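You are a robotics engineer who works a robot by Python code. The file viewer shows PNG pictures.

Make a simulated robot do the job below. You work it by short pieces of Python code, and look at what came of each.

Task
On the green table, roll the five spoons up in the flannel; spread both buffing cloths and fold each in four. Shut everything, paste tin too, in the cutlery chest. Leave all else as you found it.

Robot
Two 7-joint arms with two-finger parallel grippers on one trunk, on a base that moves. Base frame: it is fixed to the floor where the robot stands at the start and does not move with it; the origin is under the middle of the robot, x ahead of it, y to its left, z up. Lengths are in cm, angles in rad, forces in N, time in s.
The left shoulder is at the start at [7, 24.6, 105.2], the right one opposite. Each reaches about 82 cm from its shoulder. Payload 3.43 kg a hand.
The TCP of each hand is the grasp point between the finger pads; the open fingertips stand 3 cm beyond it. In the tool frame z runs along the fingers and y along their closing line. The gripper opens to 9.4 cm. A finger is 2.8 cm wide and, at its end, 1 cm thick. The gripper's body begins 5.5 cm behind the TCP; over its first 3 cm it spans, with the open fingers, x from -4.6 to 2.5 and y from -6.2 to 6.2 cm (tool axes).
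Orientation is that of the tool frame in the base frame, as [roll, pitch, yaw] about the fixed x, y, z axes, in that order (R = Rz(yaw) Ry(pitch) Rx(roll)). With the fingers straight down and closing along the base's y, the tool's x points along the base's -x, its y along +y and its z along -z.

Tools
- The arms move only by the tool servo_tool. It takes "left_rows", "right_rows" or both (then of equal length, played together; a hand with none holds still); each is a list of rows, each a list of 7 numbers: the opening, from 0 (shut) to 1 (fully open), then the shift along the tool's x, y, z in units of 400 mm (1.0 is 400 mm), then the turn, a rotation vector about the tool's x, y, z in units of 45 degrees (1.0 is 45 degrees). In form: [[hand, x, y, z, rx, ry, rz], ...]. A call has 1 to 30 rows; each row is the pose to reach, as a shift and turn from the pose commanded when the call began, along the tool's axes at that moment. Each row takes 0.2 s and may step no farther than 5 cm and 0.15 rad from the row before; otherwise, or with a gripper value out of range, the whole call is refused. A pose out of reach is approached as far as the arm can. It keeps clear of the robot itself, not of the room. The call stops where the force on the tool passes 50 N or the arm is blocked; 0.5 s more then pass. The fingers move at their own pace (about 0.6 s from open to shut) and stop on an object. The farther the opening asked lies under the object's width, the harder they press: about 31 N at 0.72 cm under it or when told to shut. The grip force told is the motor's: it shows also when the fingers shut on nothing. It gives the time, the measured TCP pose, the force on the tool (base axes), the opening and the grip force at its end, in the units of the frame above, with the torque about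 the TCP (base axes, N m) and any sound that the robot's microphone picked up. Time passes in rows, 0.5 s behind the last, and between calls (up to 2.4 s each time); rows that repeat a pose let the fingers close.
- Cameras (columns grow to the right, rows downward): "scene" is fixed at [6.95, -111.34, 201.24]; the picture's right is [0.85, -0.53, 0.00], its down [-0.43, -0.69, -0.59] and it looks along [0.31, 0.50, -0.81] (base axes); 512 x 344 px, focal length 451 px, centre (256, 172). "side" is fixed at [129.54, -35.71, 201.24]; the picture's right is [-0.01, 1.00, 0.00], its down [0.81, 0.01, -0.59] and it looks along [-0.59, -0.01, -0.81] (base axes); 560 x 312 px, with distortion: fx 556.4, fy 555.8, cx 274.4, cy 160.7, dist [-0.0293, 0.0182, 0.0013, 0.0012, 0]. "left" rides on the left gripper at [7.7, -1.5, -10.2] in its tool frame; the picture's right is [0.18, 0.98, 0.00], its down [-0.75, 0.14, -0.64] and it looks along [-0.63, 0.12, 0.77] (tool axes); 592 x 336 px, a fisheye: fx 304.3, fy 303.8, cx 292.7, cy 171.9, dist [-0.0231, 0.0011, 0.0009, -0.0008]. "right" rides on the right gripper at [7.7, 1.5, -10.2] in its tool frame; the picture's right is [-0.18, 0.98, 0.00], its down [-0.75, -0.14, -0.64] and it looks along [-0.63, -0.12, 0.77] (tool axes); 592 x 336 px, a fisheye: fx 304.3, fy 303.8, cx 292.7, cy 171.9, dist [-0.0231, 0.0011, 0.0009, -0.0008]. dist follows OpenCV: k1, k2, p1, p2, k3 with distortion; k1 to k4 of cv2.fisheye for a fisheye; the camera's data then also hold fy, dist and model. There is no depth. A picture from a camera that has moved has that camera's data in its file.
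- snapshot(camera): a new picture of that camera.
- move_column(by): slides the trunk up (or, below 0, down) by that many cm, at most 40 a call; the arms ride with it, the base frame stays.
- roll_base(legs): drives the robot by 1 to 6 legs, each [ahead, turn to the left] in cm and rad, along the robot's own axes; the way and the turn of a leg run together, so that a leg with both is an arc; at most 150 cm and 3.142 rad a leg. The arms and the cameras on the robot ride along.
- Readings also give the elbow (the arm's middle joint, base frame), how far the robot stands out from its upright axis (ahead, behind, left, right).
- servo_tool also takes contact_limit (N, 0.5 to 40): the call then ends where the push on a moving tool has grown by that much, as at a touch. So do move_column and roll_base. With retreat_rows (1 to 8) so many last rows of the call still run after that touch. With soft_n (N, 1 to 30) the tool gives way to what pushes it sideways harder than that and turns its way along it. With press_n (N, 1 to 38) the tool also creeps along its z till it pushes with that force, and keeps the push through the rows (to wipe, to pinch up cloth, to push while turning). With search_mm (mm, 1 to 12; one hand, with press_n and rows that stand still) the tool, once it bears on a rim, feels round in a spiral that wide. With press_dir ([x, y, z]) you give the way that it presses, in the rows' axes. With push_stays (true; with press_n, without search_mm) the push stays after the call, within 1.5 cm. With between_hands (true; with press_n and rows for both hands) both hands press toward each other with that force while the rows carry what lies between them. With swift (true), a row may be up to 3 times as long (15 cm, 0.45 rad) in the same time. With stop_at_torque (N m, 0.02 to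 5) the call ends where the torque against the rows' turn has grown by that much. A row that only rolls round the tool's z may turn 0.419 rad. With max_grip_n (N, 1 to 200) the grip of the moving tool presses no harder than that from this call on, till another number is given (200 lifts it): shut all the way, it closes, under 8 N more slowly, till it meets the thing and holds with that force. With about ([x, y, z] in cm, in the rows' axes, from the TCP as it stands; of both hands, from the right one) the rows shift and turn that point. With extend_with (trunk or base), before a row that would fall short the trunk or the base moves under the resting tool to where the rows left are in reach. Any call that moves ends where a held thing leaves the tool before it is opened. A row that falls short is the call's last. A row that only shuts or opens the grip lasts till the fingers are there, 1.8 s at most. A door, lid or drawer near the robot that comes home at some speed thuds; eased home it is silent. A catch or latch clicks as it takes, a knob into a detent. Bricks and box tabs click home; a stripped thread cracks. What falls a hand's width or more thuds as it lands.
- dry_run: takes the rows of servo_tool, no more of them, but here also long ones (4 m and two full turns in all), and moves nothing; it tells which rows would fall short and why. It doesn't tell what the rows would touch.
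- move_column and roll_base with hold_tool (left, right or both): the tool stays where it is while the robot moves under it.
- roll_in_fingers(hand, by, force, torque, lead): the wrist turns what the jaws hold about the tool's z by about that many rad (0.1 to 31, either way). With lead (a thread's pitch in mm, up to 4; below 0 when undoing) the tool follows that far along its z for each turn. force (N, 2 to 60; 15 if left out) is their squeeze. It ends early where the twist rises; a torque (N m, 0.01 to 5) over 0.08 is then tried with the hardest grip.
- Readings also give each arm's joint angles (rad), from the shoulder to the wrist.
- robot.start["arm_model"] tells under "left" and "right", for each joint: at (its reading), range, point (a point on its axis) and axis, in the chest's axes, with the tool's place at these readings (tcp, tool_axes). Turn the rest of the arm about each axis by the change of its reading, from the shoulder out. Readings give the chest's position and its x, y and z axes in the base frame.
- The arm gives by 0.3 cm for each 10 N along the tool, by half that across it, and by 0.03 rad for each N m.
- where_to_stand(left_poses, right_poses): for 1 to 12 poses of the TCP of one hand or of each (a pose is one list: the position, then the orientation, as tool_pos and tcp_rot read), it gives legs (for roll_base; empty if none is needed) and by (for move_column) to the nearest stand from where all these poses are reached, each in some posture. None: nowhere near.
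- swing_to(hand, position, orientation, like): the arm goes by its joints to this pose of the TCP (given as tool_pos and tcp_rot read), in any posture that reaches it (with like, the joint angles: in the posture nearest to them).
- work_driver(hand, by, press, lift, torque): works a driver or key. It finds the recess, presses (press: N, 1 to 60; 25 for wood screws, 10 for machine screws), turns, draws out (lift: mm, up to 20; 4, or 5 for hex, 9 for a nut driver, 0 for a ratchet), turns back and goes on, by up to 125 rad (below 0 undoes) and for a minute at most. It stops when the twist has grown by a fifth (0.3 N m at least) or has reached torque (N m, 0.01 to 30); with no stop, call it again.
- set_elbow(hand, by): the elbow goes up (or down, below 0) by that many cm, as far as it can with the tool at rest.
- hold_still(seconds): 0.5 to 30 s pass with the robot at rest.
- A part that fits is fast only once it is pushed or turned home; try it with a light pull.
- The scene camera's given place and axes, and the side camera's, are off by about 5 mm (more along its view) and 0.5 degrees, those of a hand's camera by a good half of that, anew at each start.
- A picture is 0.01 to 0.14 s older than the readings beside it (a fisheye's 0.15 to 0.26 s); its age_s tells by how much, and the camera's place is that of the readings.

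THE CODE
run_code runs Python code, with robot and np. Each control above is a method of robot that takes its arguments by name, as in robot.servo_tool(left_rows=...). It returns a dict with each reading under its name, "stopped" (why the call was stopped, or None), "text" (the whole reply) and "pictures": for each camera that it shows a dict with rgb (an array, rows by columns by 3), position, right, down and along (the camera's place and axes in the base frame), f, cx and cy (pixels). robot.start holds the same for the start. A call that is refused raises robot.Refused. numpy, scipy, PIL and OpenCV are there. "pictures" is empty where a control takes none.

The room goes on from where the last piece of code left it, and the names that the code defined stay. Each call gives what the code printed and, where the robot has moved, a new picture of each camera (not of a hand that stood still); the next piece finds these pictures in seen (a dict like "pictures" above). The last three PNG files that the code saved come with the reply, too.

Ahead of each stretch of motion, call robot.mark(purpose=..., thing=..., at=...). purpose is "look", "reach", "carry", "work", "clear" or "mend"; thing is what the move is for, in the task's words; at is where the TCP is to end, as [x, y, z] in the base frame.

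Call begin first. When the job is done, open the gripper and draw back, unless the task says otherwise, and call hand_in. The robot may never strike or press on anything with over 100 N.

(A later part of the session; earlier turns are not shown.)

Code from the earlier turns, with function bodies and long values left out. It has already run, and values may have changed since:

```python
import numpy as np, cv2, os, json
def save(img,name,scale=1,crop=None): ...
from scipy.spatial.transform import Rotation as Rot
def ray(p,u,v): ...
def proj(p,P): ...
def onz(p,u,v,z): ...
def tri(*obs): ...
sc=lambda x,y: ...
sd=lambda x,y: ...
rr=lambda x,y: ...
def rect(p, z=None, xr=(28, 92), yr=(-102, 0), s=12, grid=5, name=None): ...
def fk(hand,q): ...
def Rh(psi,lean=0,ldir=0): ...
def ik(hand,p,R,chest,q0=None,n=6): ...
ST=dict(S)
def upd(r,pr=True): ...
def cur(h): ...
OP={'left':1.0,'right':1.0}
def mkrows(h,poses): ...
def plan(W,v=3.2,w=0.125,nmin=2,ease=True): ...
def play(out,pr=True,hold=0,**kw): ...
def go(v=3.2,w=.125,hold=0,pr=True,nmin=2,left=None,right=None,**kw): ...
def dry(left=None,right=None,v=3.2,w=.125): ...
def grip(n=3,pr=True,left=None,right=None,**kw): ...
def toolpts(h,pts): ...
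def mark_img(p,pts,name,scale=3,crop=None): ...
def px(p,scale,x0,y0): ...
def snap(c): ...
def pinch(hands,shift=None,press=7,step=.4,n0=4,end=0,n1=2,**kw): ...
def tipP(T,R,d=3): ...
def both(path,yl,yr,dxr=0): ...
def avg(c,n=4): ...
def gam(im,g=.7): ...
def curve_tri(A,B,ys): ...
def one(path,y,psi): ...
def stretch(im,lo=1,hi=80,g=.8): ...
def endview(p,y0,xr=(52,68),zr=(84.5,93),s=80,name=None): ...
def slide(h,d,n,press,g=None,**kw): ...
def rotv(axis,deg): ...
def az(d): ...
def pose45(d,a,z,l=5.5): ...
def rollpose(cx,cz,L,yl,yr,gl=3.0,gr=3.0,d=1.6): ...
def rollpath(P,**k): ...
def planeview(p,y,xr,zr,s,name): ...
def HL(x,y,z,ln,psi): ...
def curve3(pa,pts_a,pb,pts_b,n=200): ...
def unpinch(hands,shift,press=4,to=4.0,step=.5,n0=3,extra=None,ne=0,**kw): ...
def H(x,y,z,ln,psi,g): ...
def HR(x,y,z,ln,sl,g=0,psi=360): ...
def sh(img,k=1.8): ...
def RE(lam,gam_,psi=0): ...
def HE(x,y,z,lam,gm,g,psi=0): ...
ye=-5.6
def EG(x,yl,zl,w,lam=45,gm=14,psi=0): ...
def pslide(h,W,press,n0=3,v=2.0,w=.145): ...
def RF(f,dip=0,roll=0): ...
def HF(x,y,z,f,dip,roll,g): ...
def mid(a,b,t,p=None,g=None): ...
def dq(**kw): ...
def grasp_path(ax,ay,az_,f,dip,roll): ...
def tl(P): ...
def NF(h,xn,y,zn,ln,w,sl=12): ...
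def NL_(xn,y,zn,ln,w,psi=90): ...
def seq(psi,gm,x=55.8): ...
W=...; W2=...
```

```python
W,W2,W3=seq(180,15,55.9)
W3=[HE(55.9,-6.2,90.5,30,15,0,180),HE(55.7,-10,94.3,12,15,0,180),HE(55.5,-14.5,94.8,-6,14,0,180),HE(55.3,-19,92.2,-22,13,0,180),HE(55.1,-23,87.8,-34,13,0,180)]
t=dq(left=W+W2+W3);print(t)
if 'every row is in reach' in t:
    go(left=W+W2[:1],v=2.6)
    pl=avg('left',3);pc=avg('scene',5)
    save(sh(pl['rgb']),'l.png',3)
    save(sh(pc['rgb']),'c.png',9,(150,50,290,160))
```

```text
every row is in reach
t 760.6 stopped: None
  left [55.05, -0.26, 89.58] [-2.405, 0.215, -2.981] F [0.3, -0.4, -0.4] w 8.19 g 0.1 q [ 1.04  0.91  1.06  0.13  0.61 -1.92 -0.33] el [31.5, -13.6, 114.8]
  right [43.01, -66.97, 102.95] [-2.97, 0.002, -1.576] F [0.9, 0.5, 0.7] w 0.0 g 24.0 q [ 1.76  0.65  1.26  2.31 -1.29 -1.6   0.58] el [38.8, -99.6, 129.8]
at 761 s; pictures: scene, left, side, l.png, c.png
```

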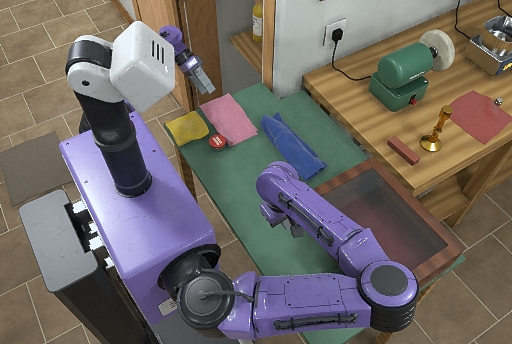

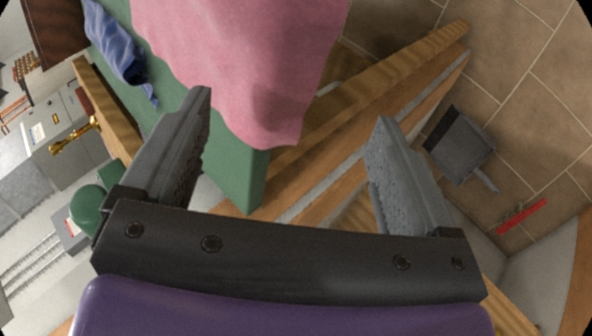

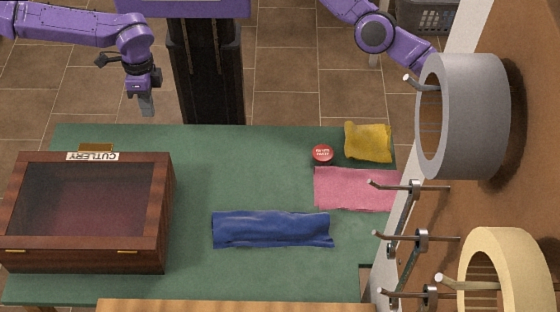

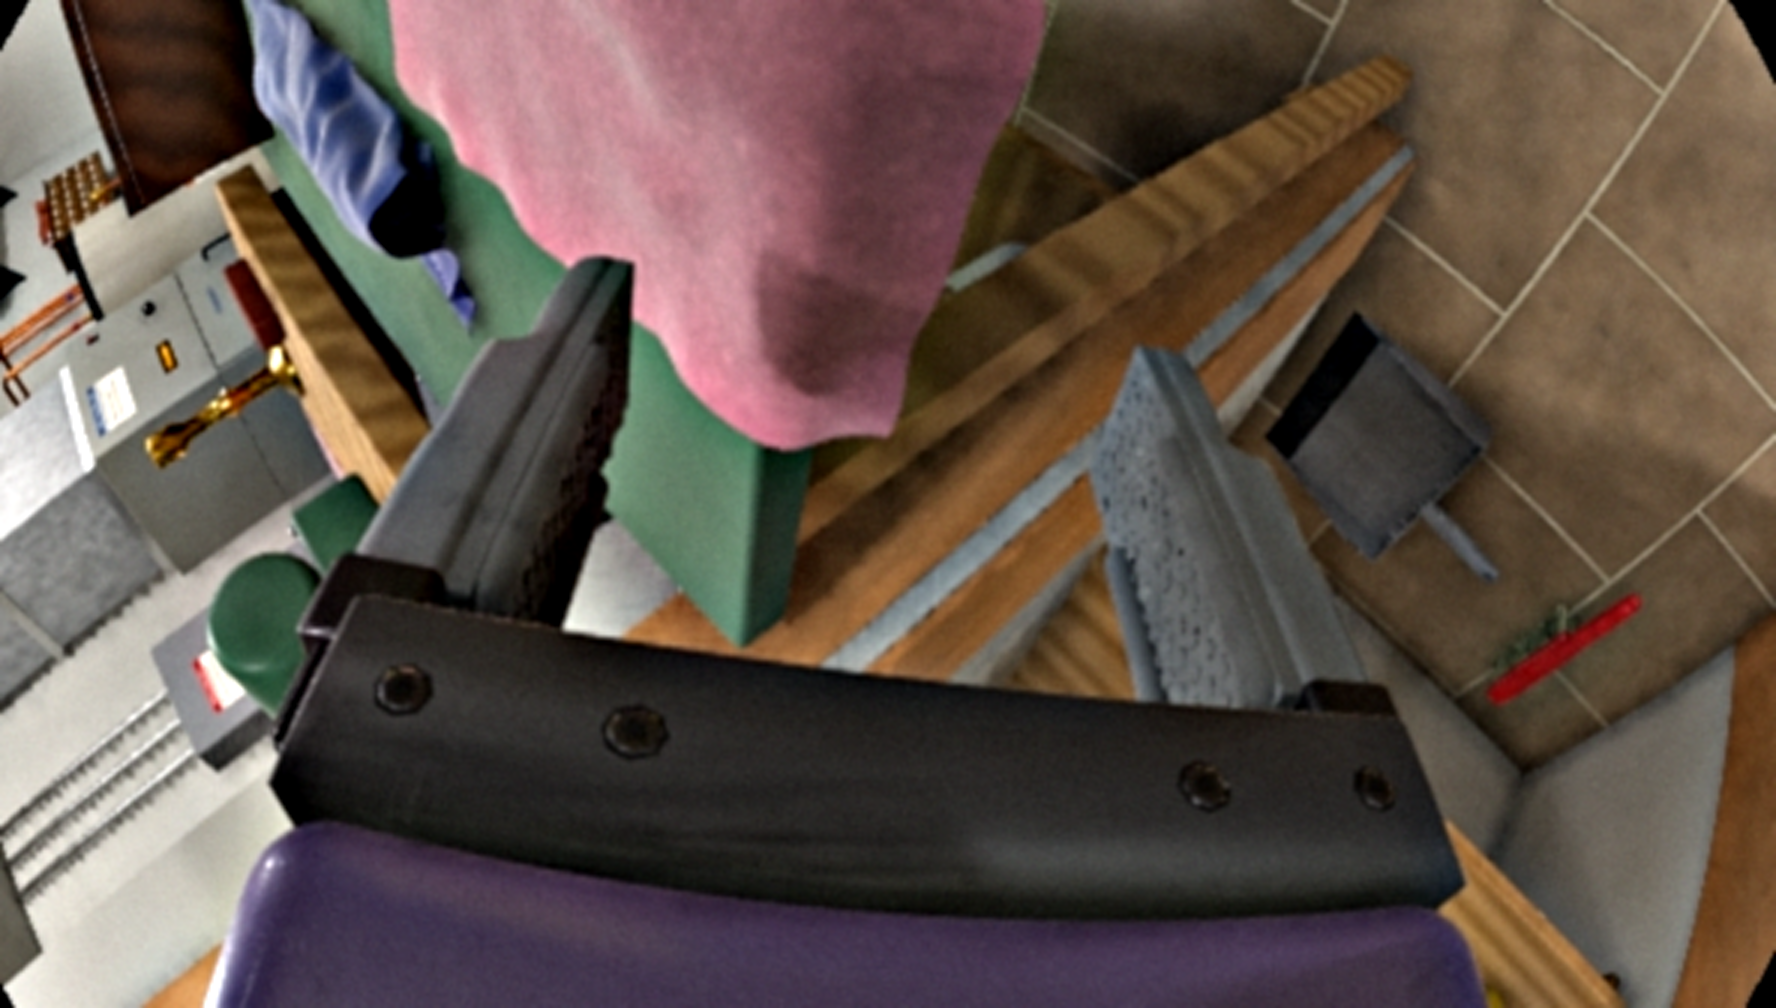

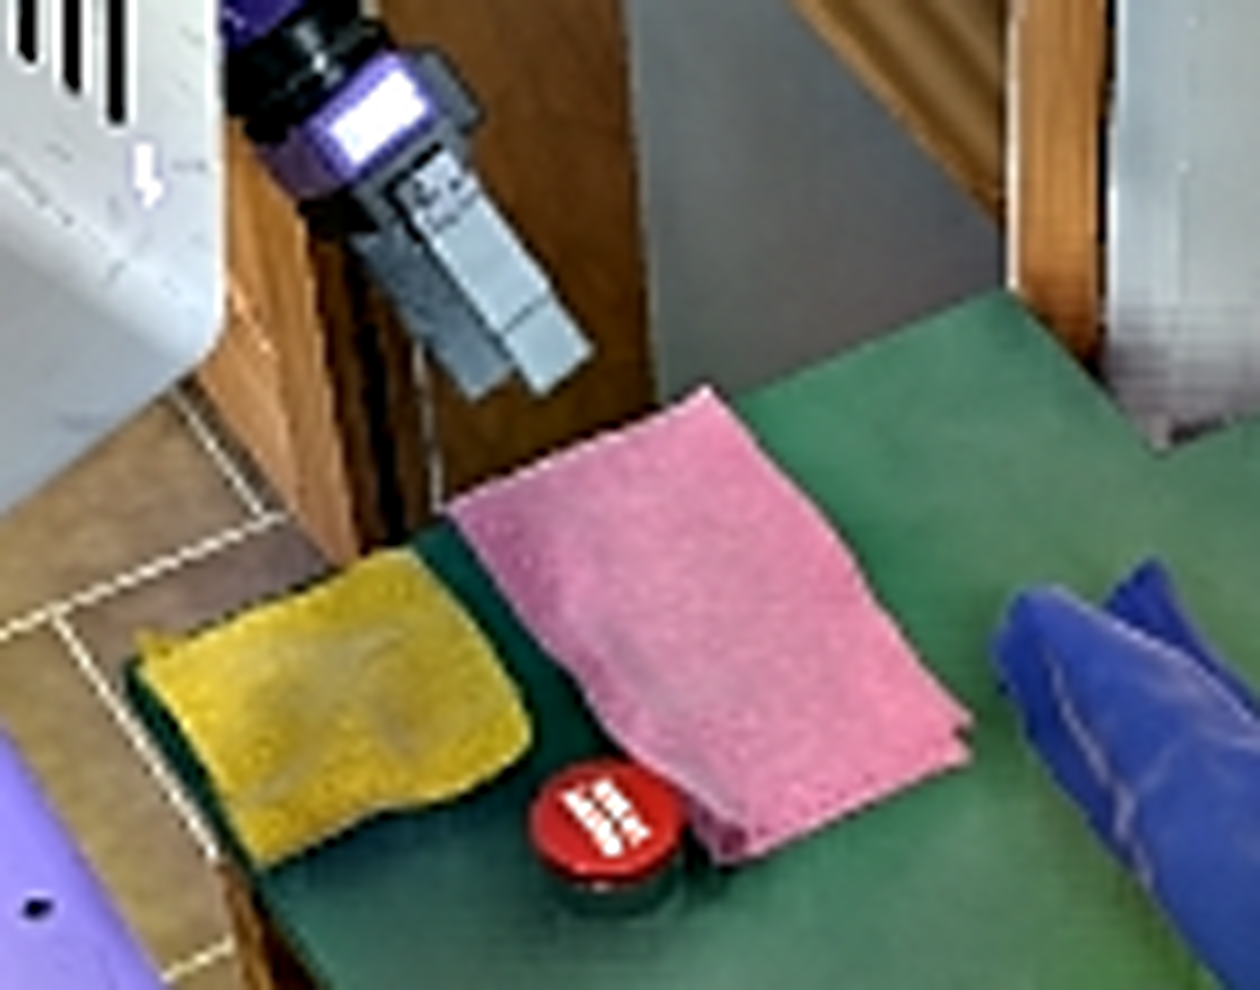

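```python
print(ST['text'][:1800])
print([w[0].round(1) for w in W+W2[:1]],OP)
print(tri((pl,297,145),(pc,150+707/9-.45,50+385/9-.45)))
```

```text
t: 760.6
left_tool_pos: [55.05, -0.26, 89.58]
left_tcp_rot: [-2.405, 0.215, -2.981]
left_contact_force: [0.3, -0.4, -0.4]
left_wrist_torque: [-0.01, -0.02, 0.05]
left_gripper_width: 8.19
left_grip_force: 0.1
left_joint angles: [1.044, 0.909, 1.063, 0.133, 0.607, -1.915, -0.332]
left_elbow: [31.5, -13.6, 114.8]
left hand out of reach, approached as far as the arm can: row 17 (row 17: the arm is stretched; short by 0.4 cm and 0.017 rad)
right_tool_pos: [43.01, -66.97, 102.95]
right_tcp_rot: [-2.97, 0.002, -1.576]
right_contact_force: [0.9, 0.5, 0.7]
right_wrist_torque: [-0.02, 0.15, -0.03]
right_gripper_width: 0.0
right_grip_force: 24.0
right_joint angles: [1.759, 0.653, 1.26, 2.313, -1.292, -1.599, 0.581]
right_elbow: [38.8, -99.6, 129.8]
left joints allow a turn about the tool's z of: [2.618, -3.316]
trunk travel left (down, up): [-84.0, 0.0]
robot x, y, heading: [7.66, -59.24, -0.006]
stands out: [50.0, 27.0, 77.0, 47.0]
chest position: [7.67, -59.32, 126.07]
chest axes: [[1.0, -0.0093, 0.0002], [0.0093, 1.0, 0.0], [-0.0002, 0.0, 1.0]]
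[array([55.6, -5.3, 91.3]), array([55. , -3. , 93.8]), array([55.1, -1.1, 92.3]), array([55.1, -0.1, 89.7]), array([55.1, -2.4, 87.1])] {'left': np.float64(0.9883103081827843), 'right': np.float64(0.0)}
(array([61.82, -3.59, 84.22]), [0.28, 0.28])
at 761 s; pictures: none, as the robot has not moved
```

```python
OP['left']=8.19/9.41
r=upd(robot.move_column(by=-9,hold_tool='both'));print(ST['chest position'])
gm=10
W,W2,_=seq(180,gm,55.9)
W3=[HE(55.9,-6.2,90.5,30,gm,0,180),HE(55.7,-10,94.3,12,gm,0,180),HE(55.5,-14.5,94.8,-6,gm,0,180),HE(55.3,-19,92.2,-22,gm-1,0,180),HE(55.1,-23,87.8,-34,gm-2,0,180)]
print(dq(left=W2+W3))
t=dq(left=W2[:3]);print(t)
if 'every row is in reach' in t:
    go(left=W2[:3],v=1.8)
    pl=avg('left',3);pc=avg('scene',5)
    save(sh(pl['rgb']),'l.png',3)
    save(sh(pc['rgb']),'c.png',9,(150,50,290,160))
```

```text
t 761.7 stopped: None
  left [55.08, -0.21, 89.49] [-2.405, 0.213, -2.983] F [0.3, -0.5, -0.9] w 8.19 g 0.0 q [ 1.01  0.87  1.12  0.03  0.61 -2.   -0.28] el [32.1, -14.6, 113.3]
  right [43.02, -66.96, 102.96] [-2.97, 0.002, -1.576] F [0.7, 0.3, 0.6] w 0.0 g 23.8 q [ 1.77  0.66  1.28  2.32 -1.26 -1.62  0.58] el [38.7, -99.7, 129.3]
[7.69, -59.3, 125.34]
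left hand would fall short: row 1 (row 1: the arm is stretched; short by 0.7 cm and 0.017 rad; another posture of the arm reaches the last pose; with extend_with the robot looks for a place from which the rows are in reach)
left hand would fall short: row 1 (row 1: the arm is stretched; short by 0.5 cm and 0.017 rad; another posture of the arm reaches the last pose; with extend_with the robot looks for a place from which the rows are in reach)
at 762 s; pictures: scene, side
```

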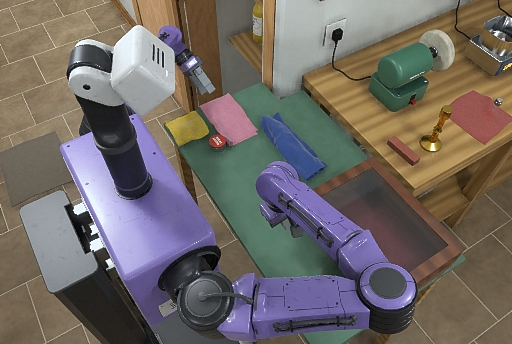

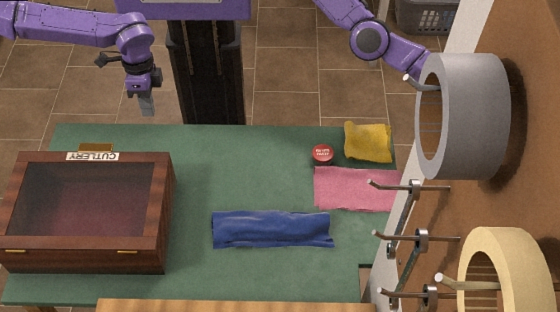

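```python
print(ST['text'][:900])
q=np.array(ST['left_joint angles'])
for q4 in(0.03,.1,.2,.3,.4,.5,.7,1.0):
    qq=q.copy();qq[3]=q4;a,B,pts,ax=fk('left',qq);print(q4,[round(float(np.linalg.norm(pts[i]-pts[1])),2) for i in(4,5,6)])
p,R=cur('left')
for name,T in(('in',HE(55.9,-3.5,90,36,15,8.2,180)),('in2',HE(55.0,-3.5,89.5,34,20,8.2,180)),('up',(p+[-1.5,-1.5,2],R,8.2))):
    print(name,dq(left=[T]))
print(dq(left=W2+W3,v=1.5))
```

```text
t: 761.7
left_tool_pos: [55.08, -0.21, 89.49]
left_tcp_rot: [-2.405, 0.213, -2.983]
left_contact_force: [0.3, -0.5, -0.9]
left_wrist_torque: [-0.03, -0.05, 0.06]
left_gripper_width: 8.19
left_grip_force: 0.0
left_joint angles: [1.014, 0.866, 1.121, 0.028, 0.614, -1.998, -0.284]
left_elbow: [32.1, -14.6, 113.3]
left hand out of reach, approached as far as the arm can: row 1
right_tool_pos: [43.02, -66.96, 102.96]
right_tcp_rot: [-2.97, 0.002, -1.576]
right_contact_force: [0.7, 0.3, 0.6]
right_wrist_torque: [-0.02, 0.12, -0.03]
right_gripper_width: 0.0
right_grip_force: 23.8
right_joint angles: [1.766, 0.658, 1.279, 2.316, -1.264, -1.616, 0.583]
right_elbow: [38.7, -99.7, 129.3]
trunk travel left (down, up): [-83.2, 0.8]
robot x, y, heading: [7.66, -59.24, -0.006]
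stands out: [50.0, 27.0, 77.0, 47.0]
chest position: [7.69, -59.3, 125.34]
chest axes: [[1.0, -0.0093, 0.0], [0.0093, 1.0, -0.0
0.03 [39.75, 62.48, 62.32]
0.1 [39.92, 62.62, 62.28]
0.2 [40.1, 62.68, 62.09]
0.3 [40.2, 62.59, 61.74]
0.4 [40.21, 62.34, 61.24]
0.5 [40.15, 61.94, 60.59]
0.7 [39.79, 60.67, 58.84]
1.0 [38.66, 57.65, 55.12]
in left hand would fall short: row 1, 2, 3 (row 1: joint 4 at its end (1 is at the shoulder); short by 0.9 cm and 0.017 rad; another posture of the arm reaches the last pose; with extend_with the robot looks for a place from which the rows are in reach)
in2 left hand would fall short: row 1, 2, 3 (row 1: joint 4 at its end (1 is at the shoulder); short by 0.9 cm and 0.035 rad; another posture of the arm reaches the last pose; with extend_with the robot looks for a place from which the rows are in reach)
up left hand would fall short: row 1, 2, 3 (row 1: joint 4 at its end (1 is at the shoulder); short by 0.7 cm and 0.0 rad; another posture of the arm reaches the last pose; with extend_with the robot looks for a place from which the rows are in reach)
left hand would fall short: row 2, 3 (row 2: the arm is stretched; short by 1.4 cm and 0.035 rad; another posture of the arm reaches the last pose; with extend_with the robot looks for a place from which the rows are in reach)
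at 762 s; pictures: scene, side
```

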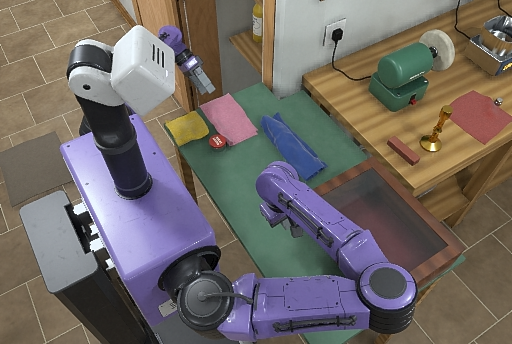

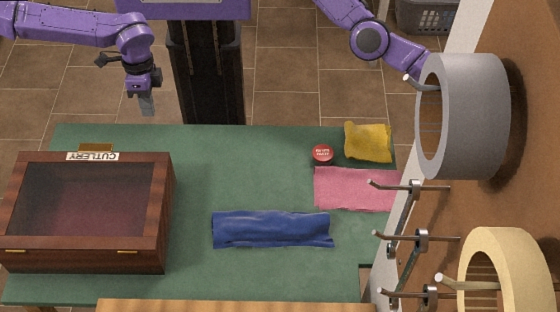

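```python
P=p+[0,0,7]
q0=q.copy();q0[3]=.7;q0[0]=1.1;q0[1]=1.05
e,ql,el=ik('left',P,R,np.array(ST['chest position']),q0,1);print(e,ql,el)
# check the tool's way in joint space
ch=np.array(ST['chest position'])
from scipy.optimize import least_squares as lsq
def near_ik(h,P,R,ch,q0,qref):
    def f(x):
        a,B,pts,_=fk(h,x);return np.r_[a-(P-ch),20*Rot.from_matrix(B@R.T).as_rotvec(),.05*(x-qref)]
    return lsq(f,q0).x
ql=near_ik('left',P,R,ch,q0,q);print(ql.round(2))
for t in np.linspace(0,1,6): print((fk('left',q+(ql-q)*t)[0]+ch).round(1))
robot.mark(purpose='mend',thing='pink buffing cloth',at=[float(x) for x in P])
if ql[3]>.4:
    r=upd(robot.swing_to(hand='left',position=[float(x) for x in P],orientation=[float(x) for x in ST['left_tcp_rot']],like=[float(x) for x in ql]))
    print(r['text'][:300])
```

```text
0.0 [ 1.67  1.19  0.65  0.73  0.39 -1.67 -0.33] [ 27.  -8. 124.]
[ 1.44  1.25  1.11  0.73  0.13 -1.7  -0.23]
[54.4  0.3 89.5]
[54.8  0.8 90.8]
[55.1  1.  92.2]
[55.1  0.9 93.6]
[55.1  0.5 95. ]
[55.1 -0.2 96.5]
t 763.6 stopped: None
  left [55.15, -0.18, 96.42] [-2.407, 0.211, -2.985] F [0.0, 0.2, -1.1] w 8.19 g 0.1 q [ 1.47  1.26  1.06  0.73  0.15 -1.7  -0.24] el [26.3, -8.1, 122.7]
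  right [43.03, -66.95, 102.95] [-2.97, 0.002, -1.576] F [0.3, 0.3, 0.2] w 0.0 g 24.2 q [ 1.77  0.66  1.28  2.32 -1.26 -1.62  0.58] el [38.7, -99.7, 129.3]
t: 763.6
left_tool_pos: [55.15, -0.18, 96.42]
left_tcp_rot: [-2.407, 0.211, -2.985]
left_contact_force: [0.0, 0.2, -1.1]
left_wrist_torque: [-0.12, -0.07, 0.05]
left_gripper_width: 8.19
left_grip_force: 0.1
left_joint angles: [1.466, 1.258, 1.056, 0.73, 0.154, -1.698, -0.243]
left_elbow: [26.3, -8.1
at 764 s; pictures: scene, left, side
```

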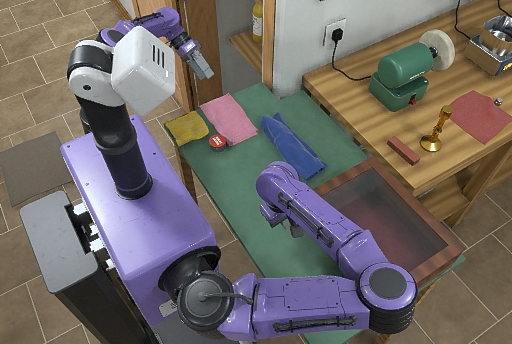

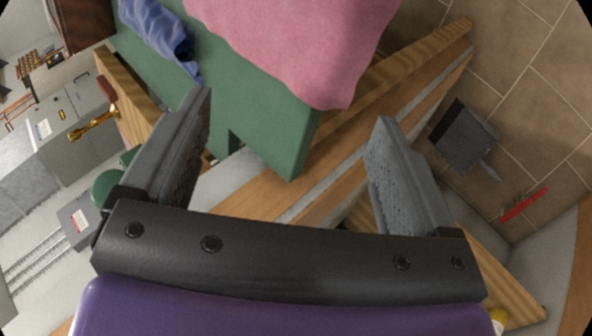

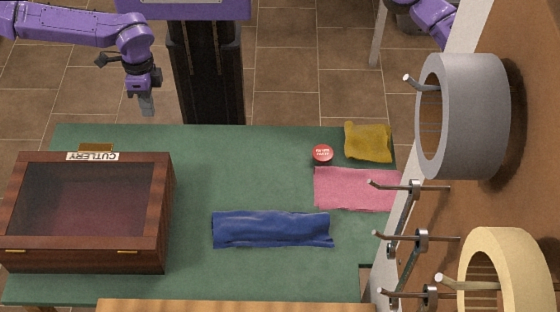

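```python
robot.mark(purpose='reach',thing='pink buffing cloth',at=[55.3,-6.3,86.9])
r=upd(robot.move_column(by=-8));print(ST['chest position'])
print(dq(left=W2+W3,v=2))
t=dq(left=W2[:3],v=1.8);print(t)
if 'every row is in reach' in t:
    go(left=W2[:3],v=1.8)
    pl=avg('left',3);pc=avg('scene',5)
    save(sh(pl['rgb']),'l.png',3)
    save(sh(pc['rgb']),'c.png',9,(150,50,290,160))
```

```text
t 765.1 stopped: None
  left [55.16, -0.19, 88.52] [-2.407, 0.211, -2.985] F [0.0, -0.4, -0.2] w 8.19 g 0.1 q [ 1.47  1.26  1.06  0.73  0.15 -1.7  -0.24] el [26.2, -8.1, 114.6]
  right [43.0, -66.99, 95.04] [-2.97, 0.002, -1.576] F [0.5, 0.9, 0.7] w 0.0 g 24.2 q [ 1.78  0.66  1.28  2.32 -1.25 -1.61  0.58] el [38.6, -99.7, 121.5]
[7.69, -59.3, 117.17]
every row is in reach
every row is in reach
t 766.8 stopped: None
  left [55.38, -6.24, 86.86] [-2.4, 0.131, -3.026] F [0.0, 0.1, -0.4] w 9.29 g 0.0 q [ 1.55  1.3   1.01  0.99  0.   -1.55 -0.16] el [25.2, -7.6, 115.4]
  right [43.04, -66.95, 94.96] [-2.97, 0.002, -1.576] F [0.6, 0.3, 0.6] w 0.0 g 24.9 q [ 1.78  0.66  1.27  2.32 -1.26 -1.61  0.58] el [38.6, -99.6, 121.4]
at 767 s; pictures: scene, right, left, side, l.png, c.png
```

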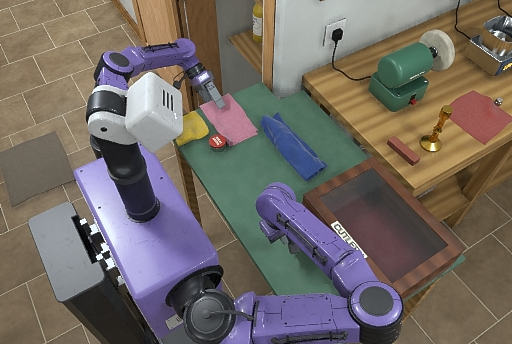

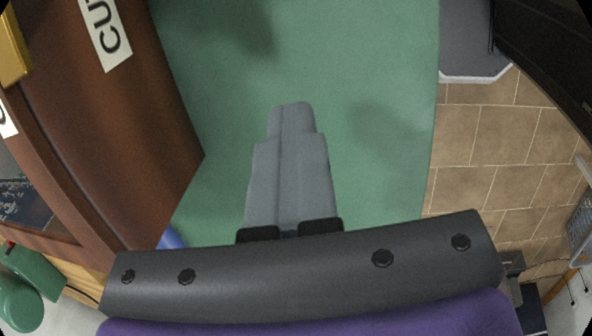

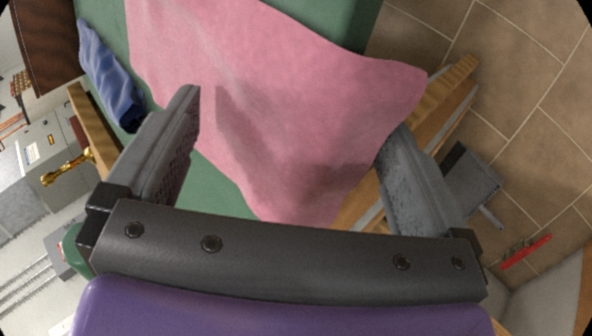

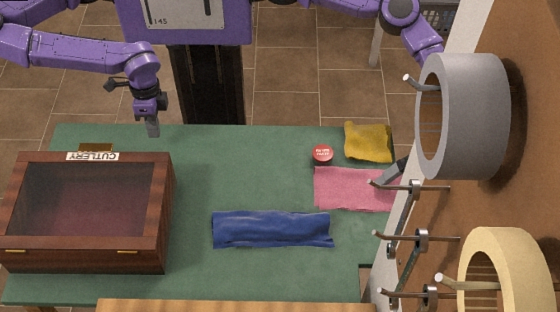

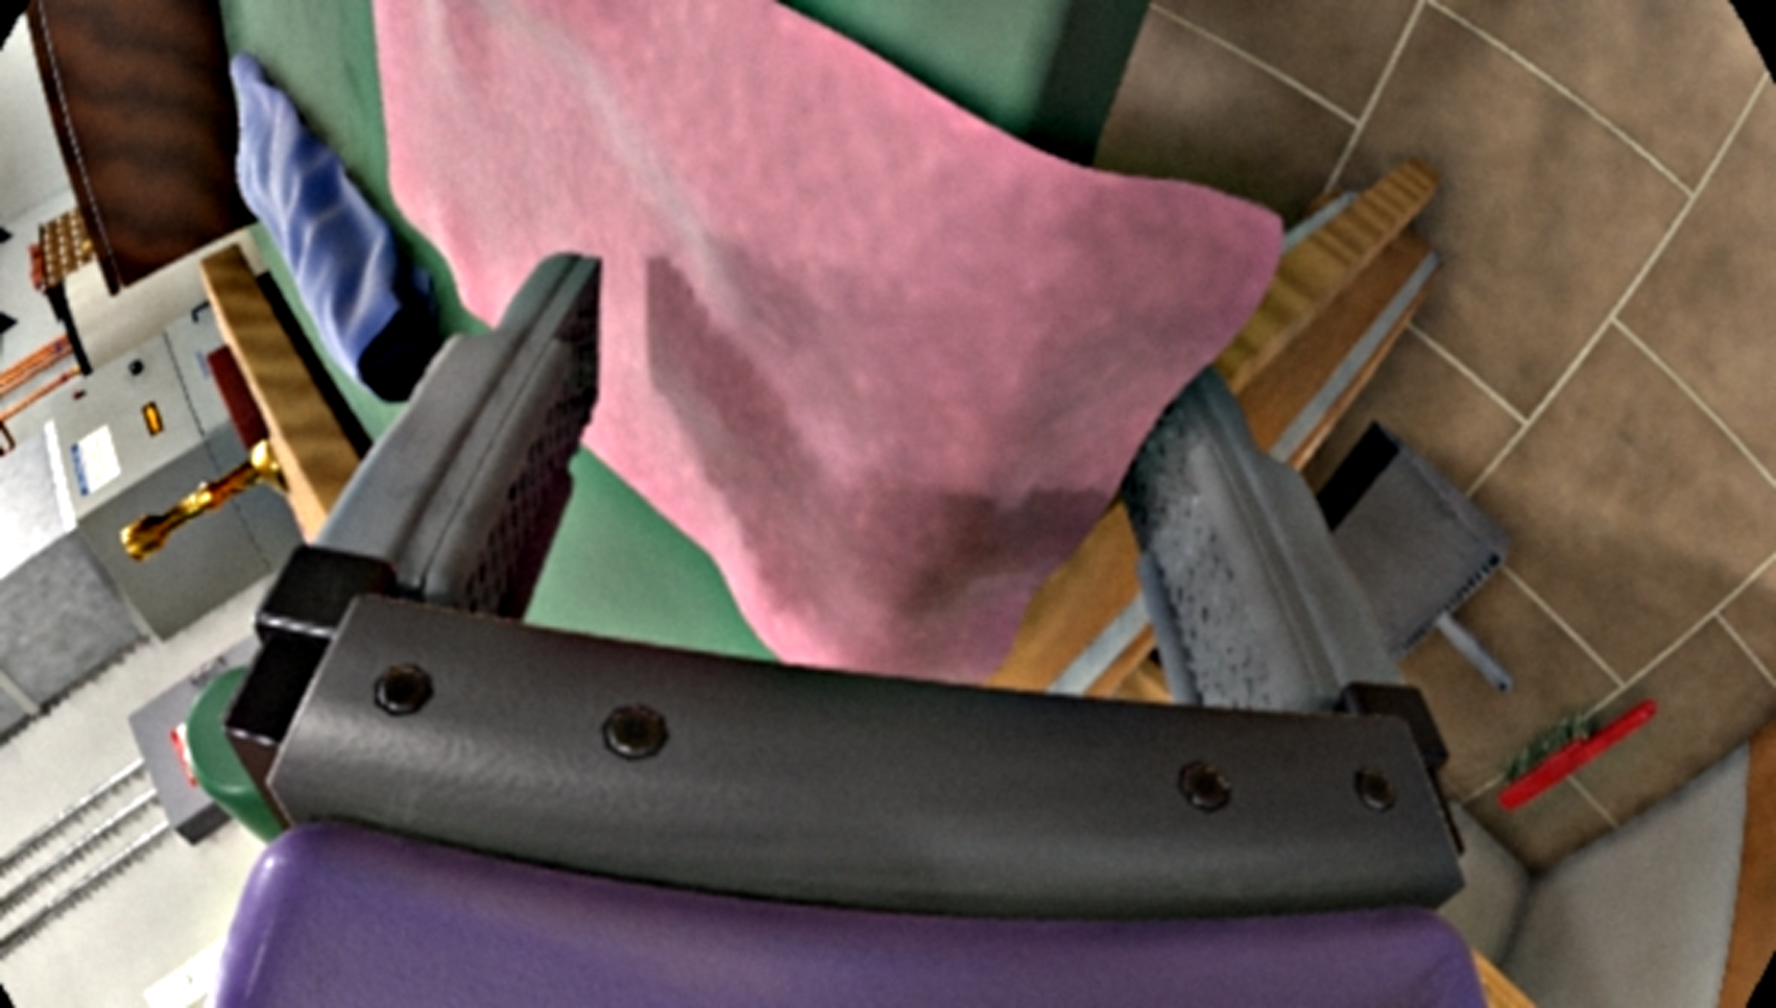

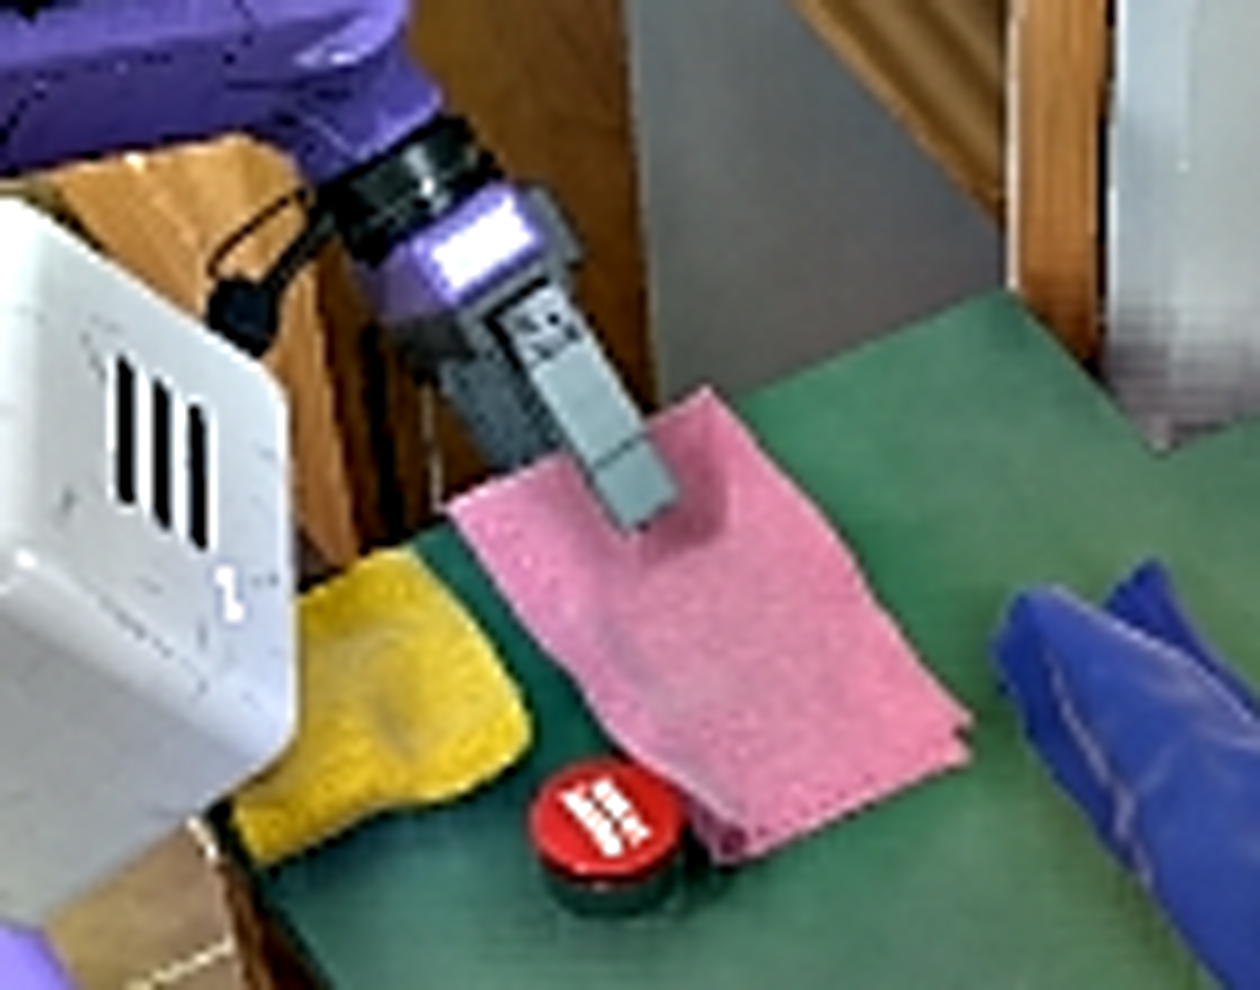

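```python
x=55.9
WL=[EG(x,-4.0,82.6,8.2,42,gm,180),EG(x,-3.6,84.1,6.5,42,gm,180),EG(x,-3.9,85.6,4.8,42,gm,180),EG(x,-4.7,86.4,3.3,42,gm,180)]
t=dq(left=WL,v=1.2);print(t)
if 'every row is in reach' in t:
    go(left=WL,v=1.2)
    pl=avg('left',3)
    save(sh(pl['rgb']),'l.png',5,(150,20,450,260))
```

```text
every row is in reach
t 768.2 stopped: None
  left [55.33, -3.93, 89.69] [-2.4, 0.131, -3.019] F [-0.3, -0.6, -1.0] w 3.29 g 0.0 q [ 1.6   1.31  1.01  0.92  0.03 -1.68 -0.1 ] el [25.2, -7.5, 115.9]
  right [43.04, -66.95, 94.95] [-2.97, 0.002, -1.576] F [0.7, 0.3, 0.8] w 0.0 g 23.9 q [ 1.78  0.66  1.27  2.32 -1.26 -1.61  0.58] el [38.6, -99.6, 121.4]
at 768 s; pictures: scene, left, side, l.png
```

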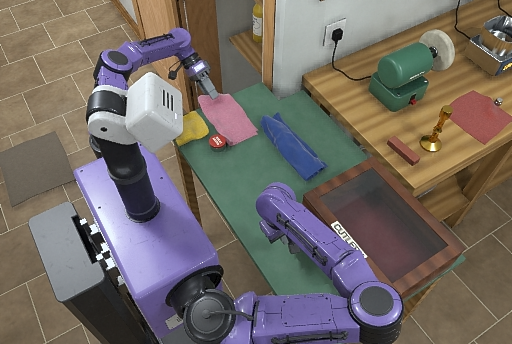

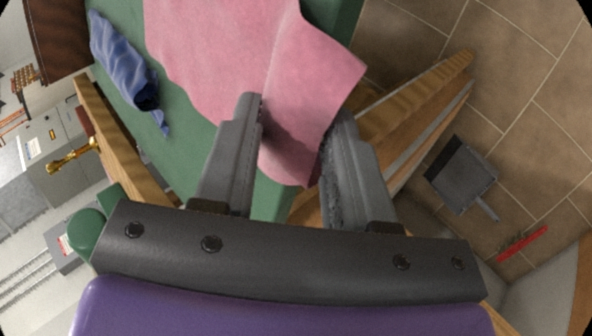

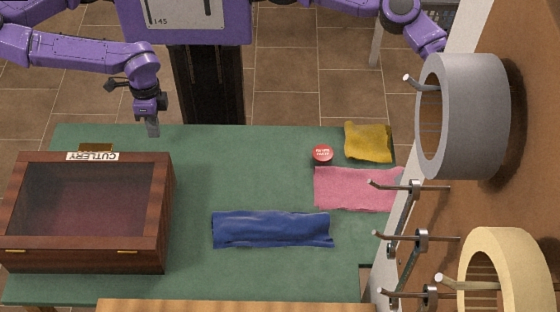

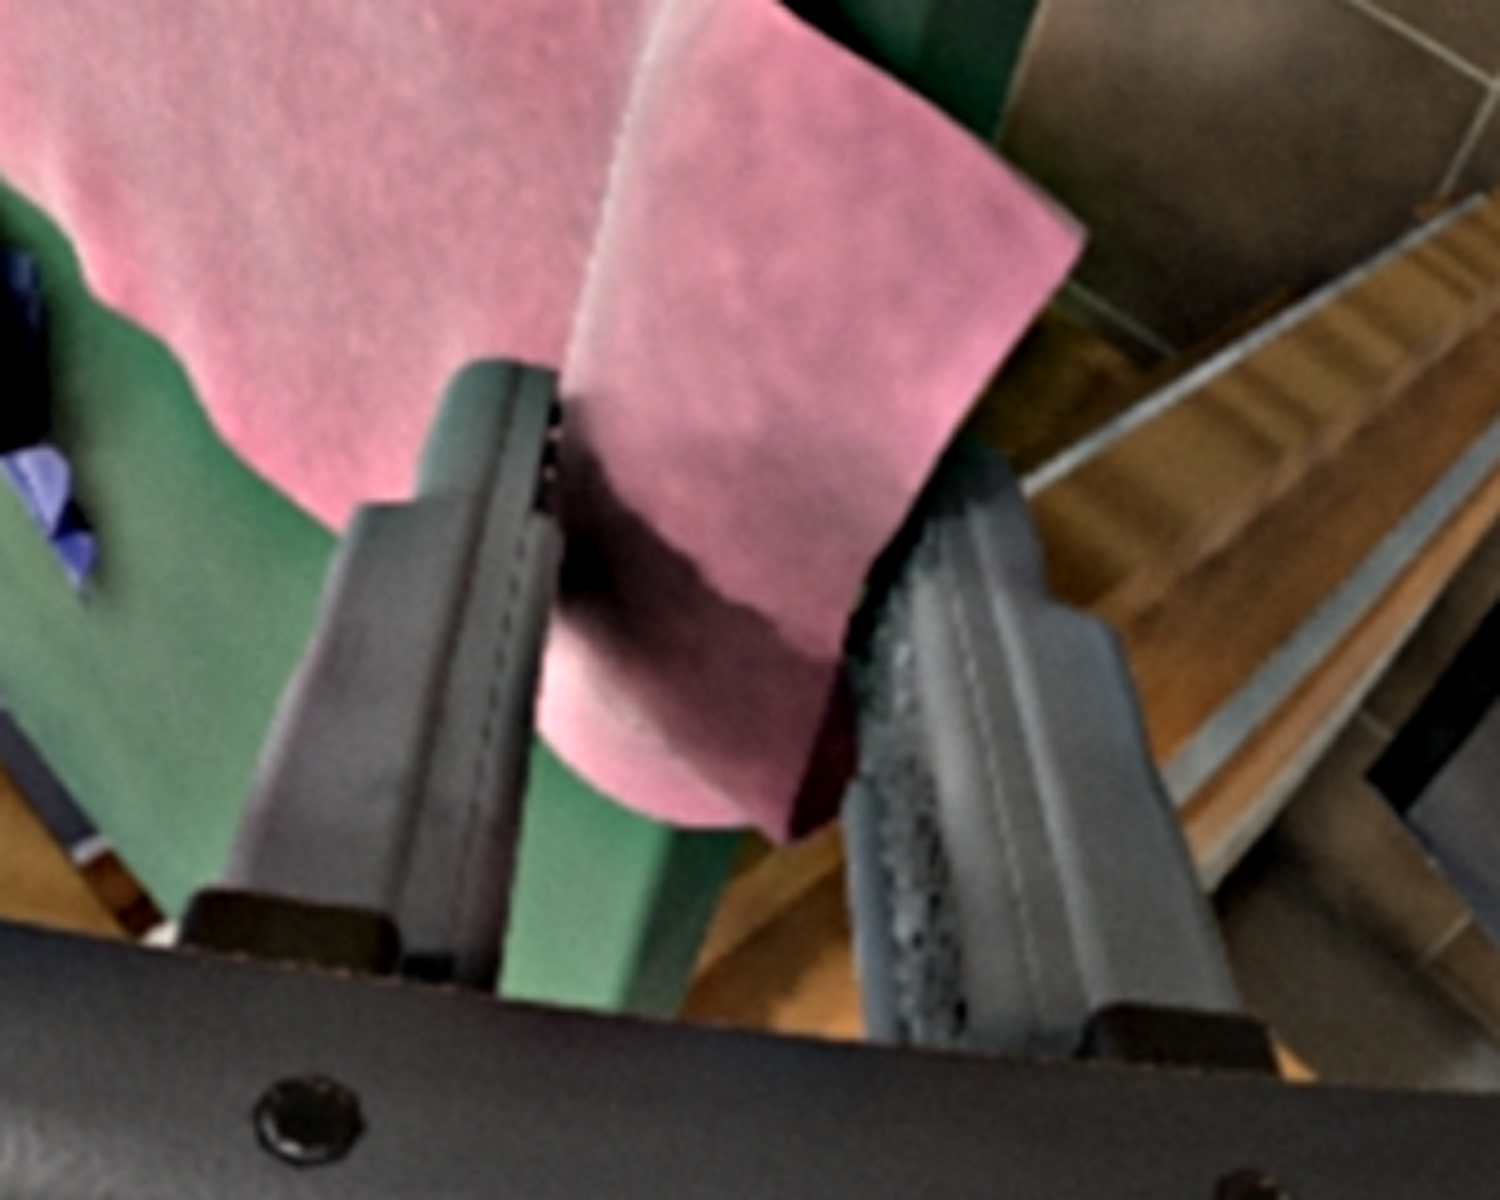

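```python
robot.mark(purpose='mend',thing='pink buffing cloth',at=[55.3,-3.9,89.7])
WR=[HR(43.5,-69,104,-10,0,0,270)]
t=dq(right=WR);print(t)
if 'every row is in reach' in t:
    go(right=WR,pr=False)
    r=upd(robot.roll_base(legs=[[7,0]],hold_tool='left'));print(r['text'][:200]);print(ST['robot x, y, heading'],ST['chest position'])
    pl=avg('left',3);pc=avg('scene',5);ps=avg('side',4)
    save(sh(pl['rgb']),'l.png',3)
    save(sh(pc['rgb']),'c.png',9,(150,50,290,160))
```

```text
every row is in reach
t 772.2 stopped: None
  left [55.27, -4.0, 89.67] [-2.4, 0.129, -3.019] F [0.5, -0.4, -0.7] w 3.29 g 0.1 q [ 1.71  1.6   1.02  1.23 -0.18 -1.63 -0.06] el [24.1, -5.8, 115.9]
  right [49.89, -69.04, 106.98] [-2.967, -0.005, -1.569] F [0.3, 0.5, -0.1] w 0.0 g 24.0 q [ 2.04  0.76  1.44  2.32 -0.8  -1.79  0.51] el [41.8, -102.2, 127.4]
t: 772.2
left_tool_pos: [55.27, -4.0, 89.67]
left_tcp_rot: [-2.4, 0.129, -3.019]
left_contact_force: [0.5, -0.4, -0.7]
left_wrist_torque: [-0.02, 0.0, 0.03]
left_gripper_width: 3.29
left_grip_force: 0
[14.68, -59.44, -0.01] [14.63, -59.36, 117.23]
at 772 s; pictures: scene, right, side, l.png, c.png
```

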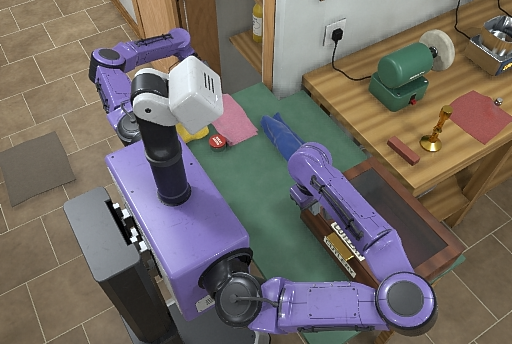

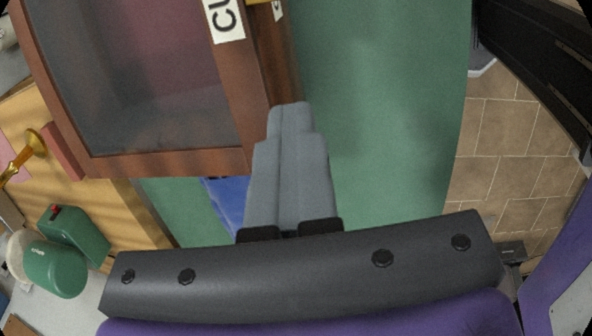

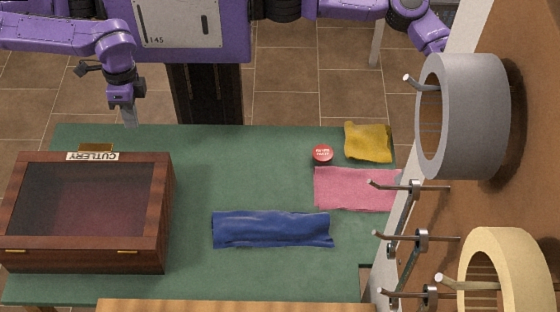

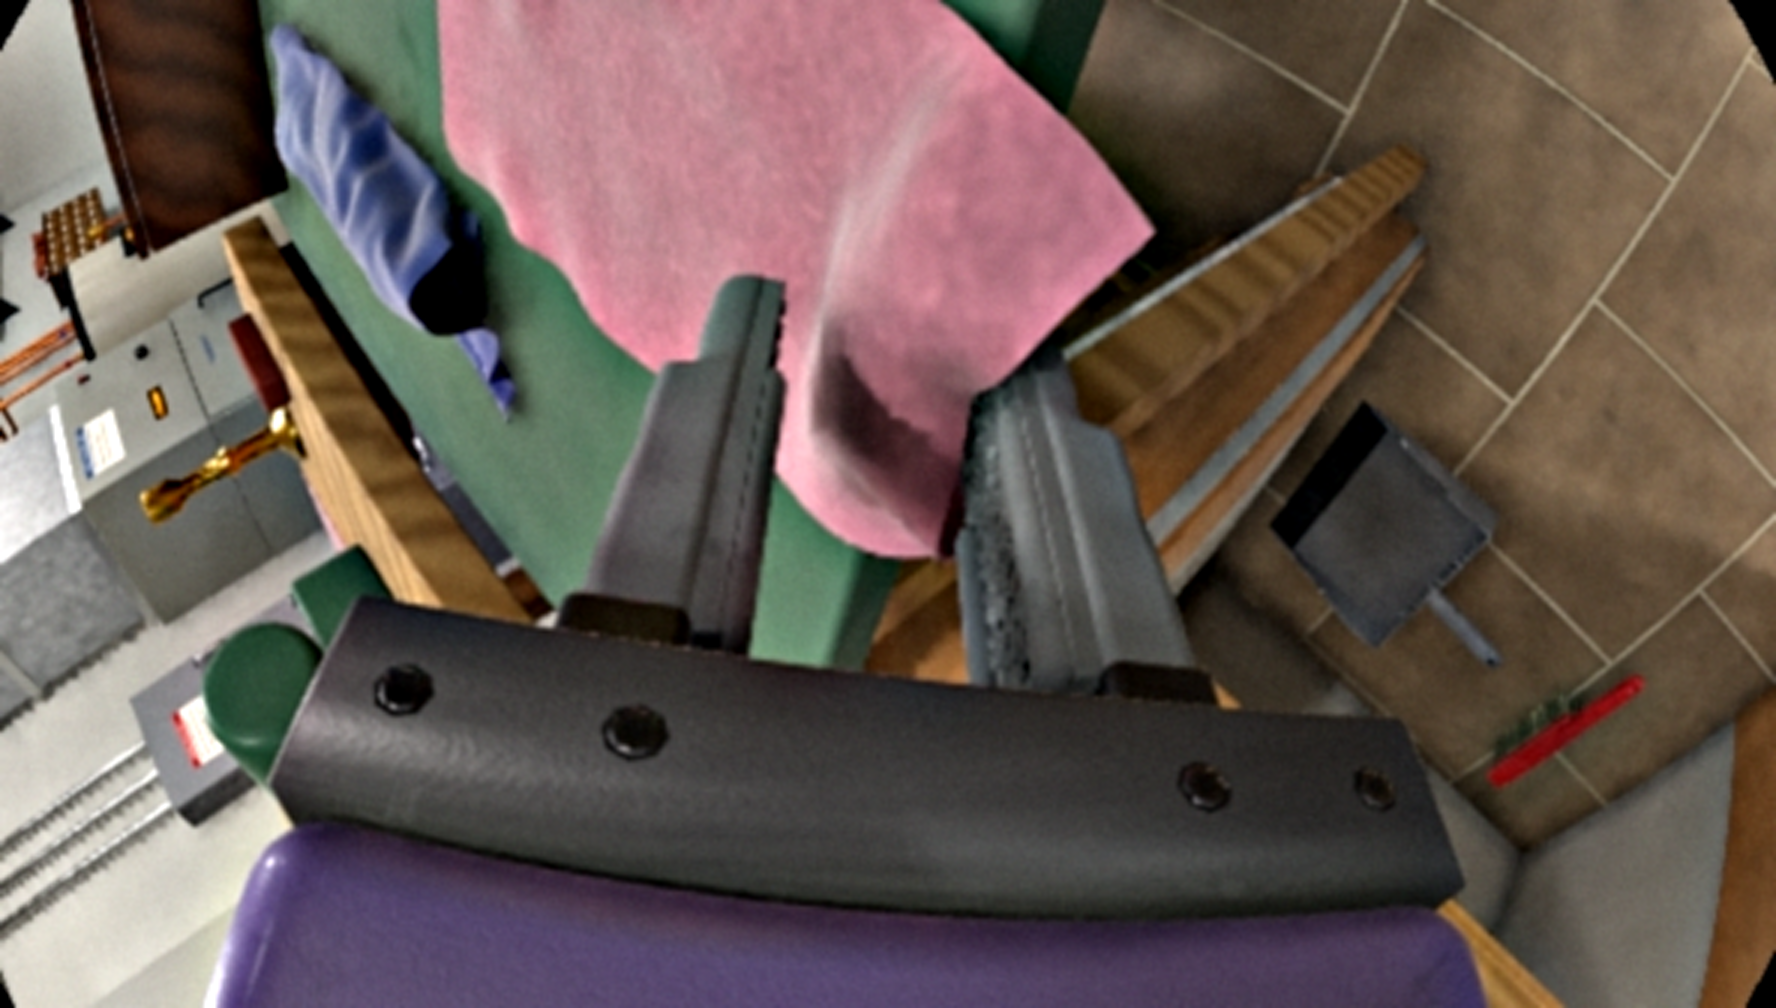

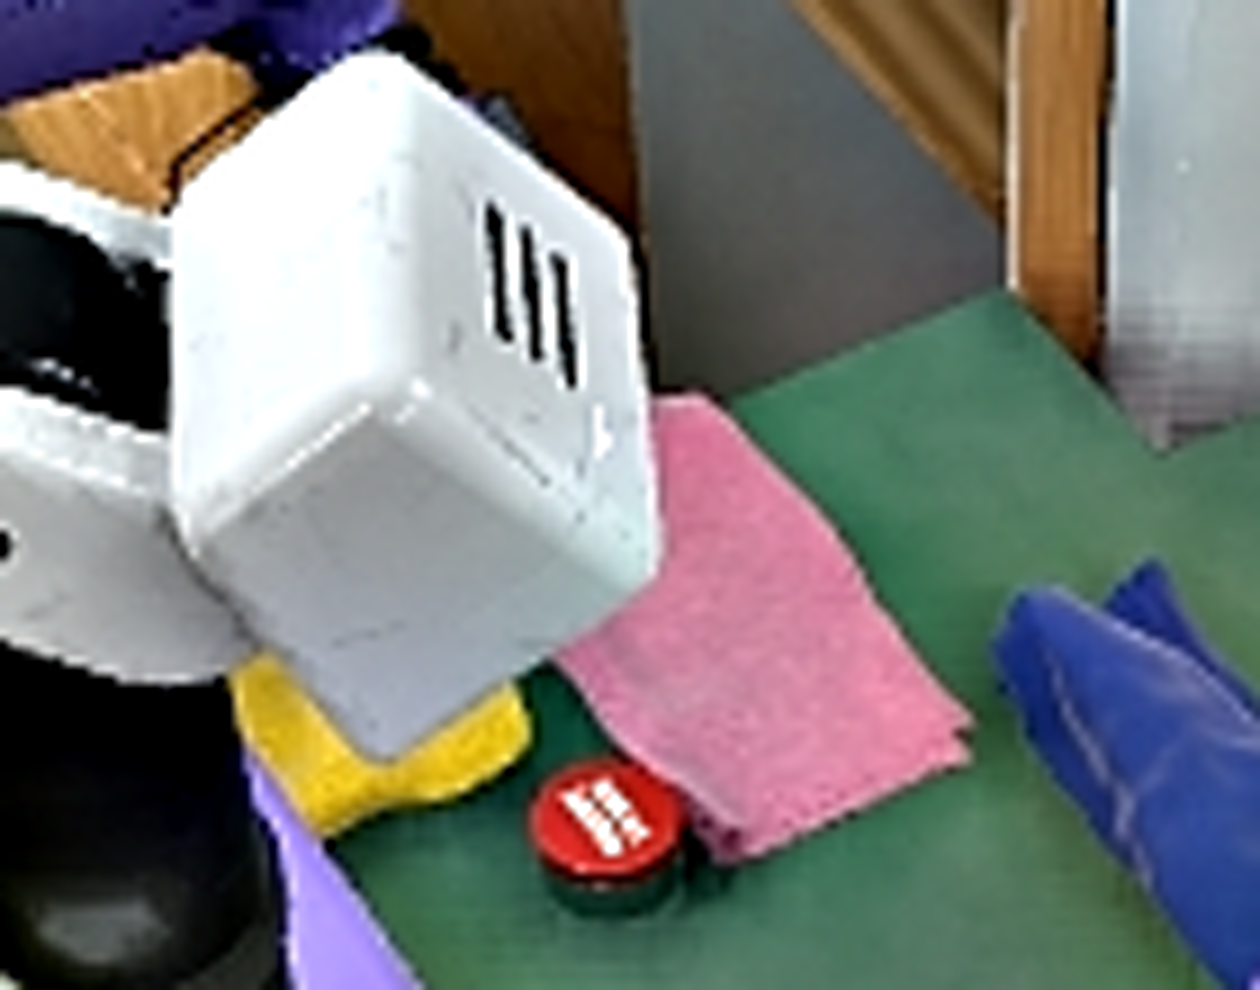

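```python
save(sh(pl['rgb']),'l.png',8,(240,0,400,230))
for uv in[(1058,5),(1022,80),(866,562),(835,655)]: print(onz(pl,uv[0]/3-.33,uv[1]/3-.33,86.07).round(2))
def onx(p,u,v,x):
    o,d=ray(p,u,v);return o+d*(x-o[0])/d[0]
print('near corner',onx(pl,1155/3,232/3,49.9).round(2))
print('kink',[onx(pl,975/3,395/3,x).round(2) for x in(55,56,57)])
print('far corner',onx(pl,942/3,555/3,62).round(2))
p,R=cur('left');w=3.29
for sx in(1.4,-1.4):
    for zz in(3,2,1,0):
        Q=p+R@np.array([sx,w/2,zz]);print(sx,zz,Q.round(2),(proj(pl,Q)[0]*3).round())
```

```text
[49.21 -5.59 86.07]
[50.54 -5.79 86.07]
[62.46 -6.01 86.07]
[66.86 -6.12 86.07]
near corner [49.9  -1.93 89.29]
kink [array([55.  , -4.16, 87.36]), array([56.  , -4.69, 86.3 ]), array([57.  , -5.23, 85.24])]
far corner [62.   -4.82 84.83]
1.4 3 [54.42 -4.92 86.19] [993. 315.]
1.4 2 [54.24 -4.27 86.93] [1000.  345.]
1.4 1 [54.06 -3.61 87.66] [1008.  379.]
1.4 0 [53.89 -2.95 88.39] [1016.  417.]
-1.4 3 [57.17 -4.59 86.55] [954. 451.]
-1.4 2 [56.99 -3.93 87.29] [958. 486.]
-1.4 1 [56.82 -3.27 88.02] [962. 524.]
-1.4 0 [56.64 -2.61 88.75] [966. 566.]
at 772 s; pictures: l.png
```

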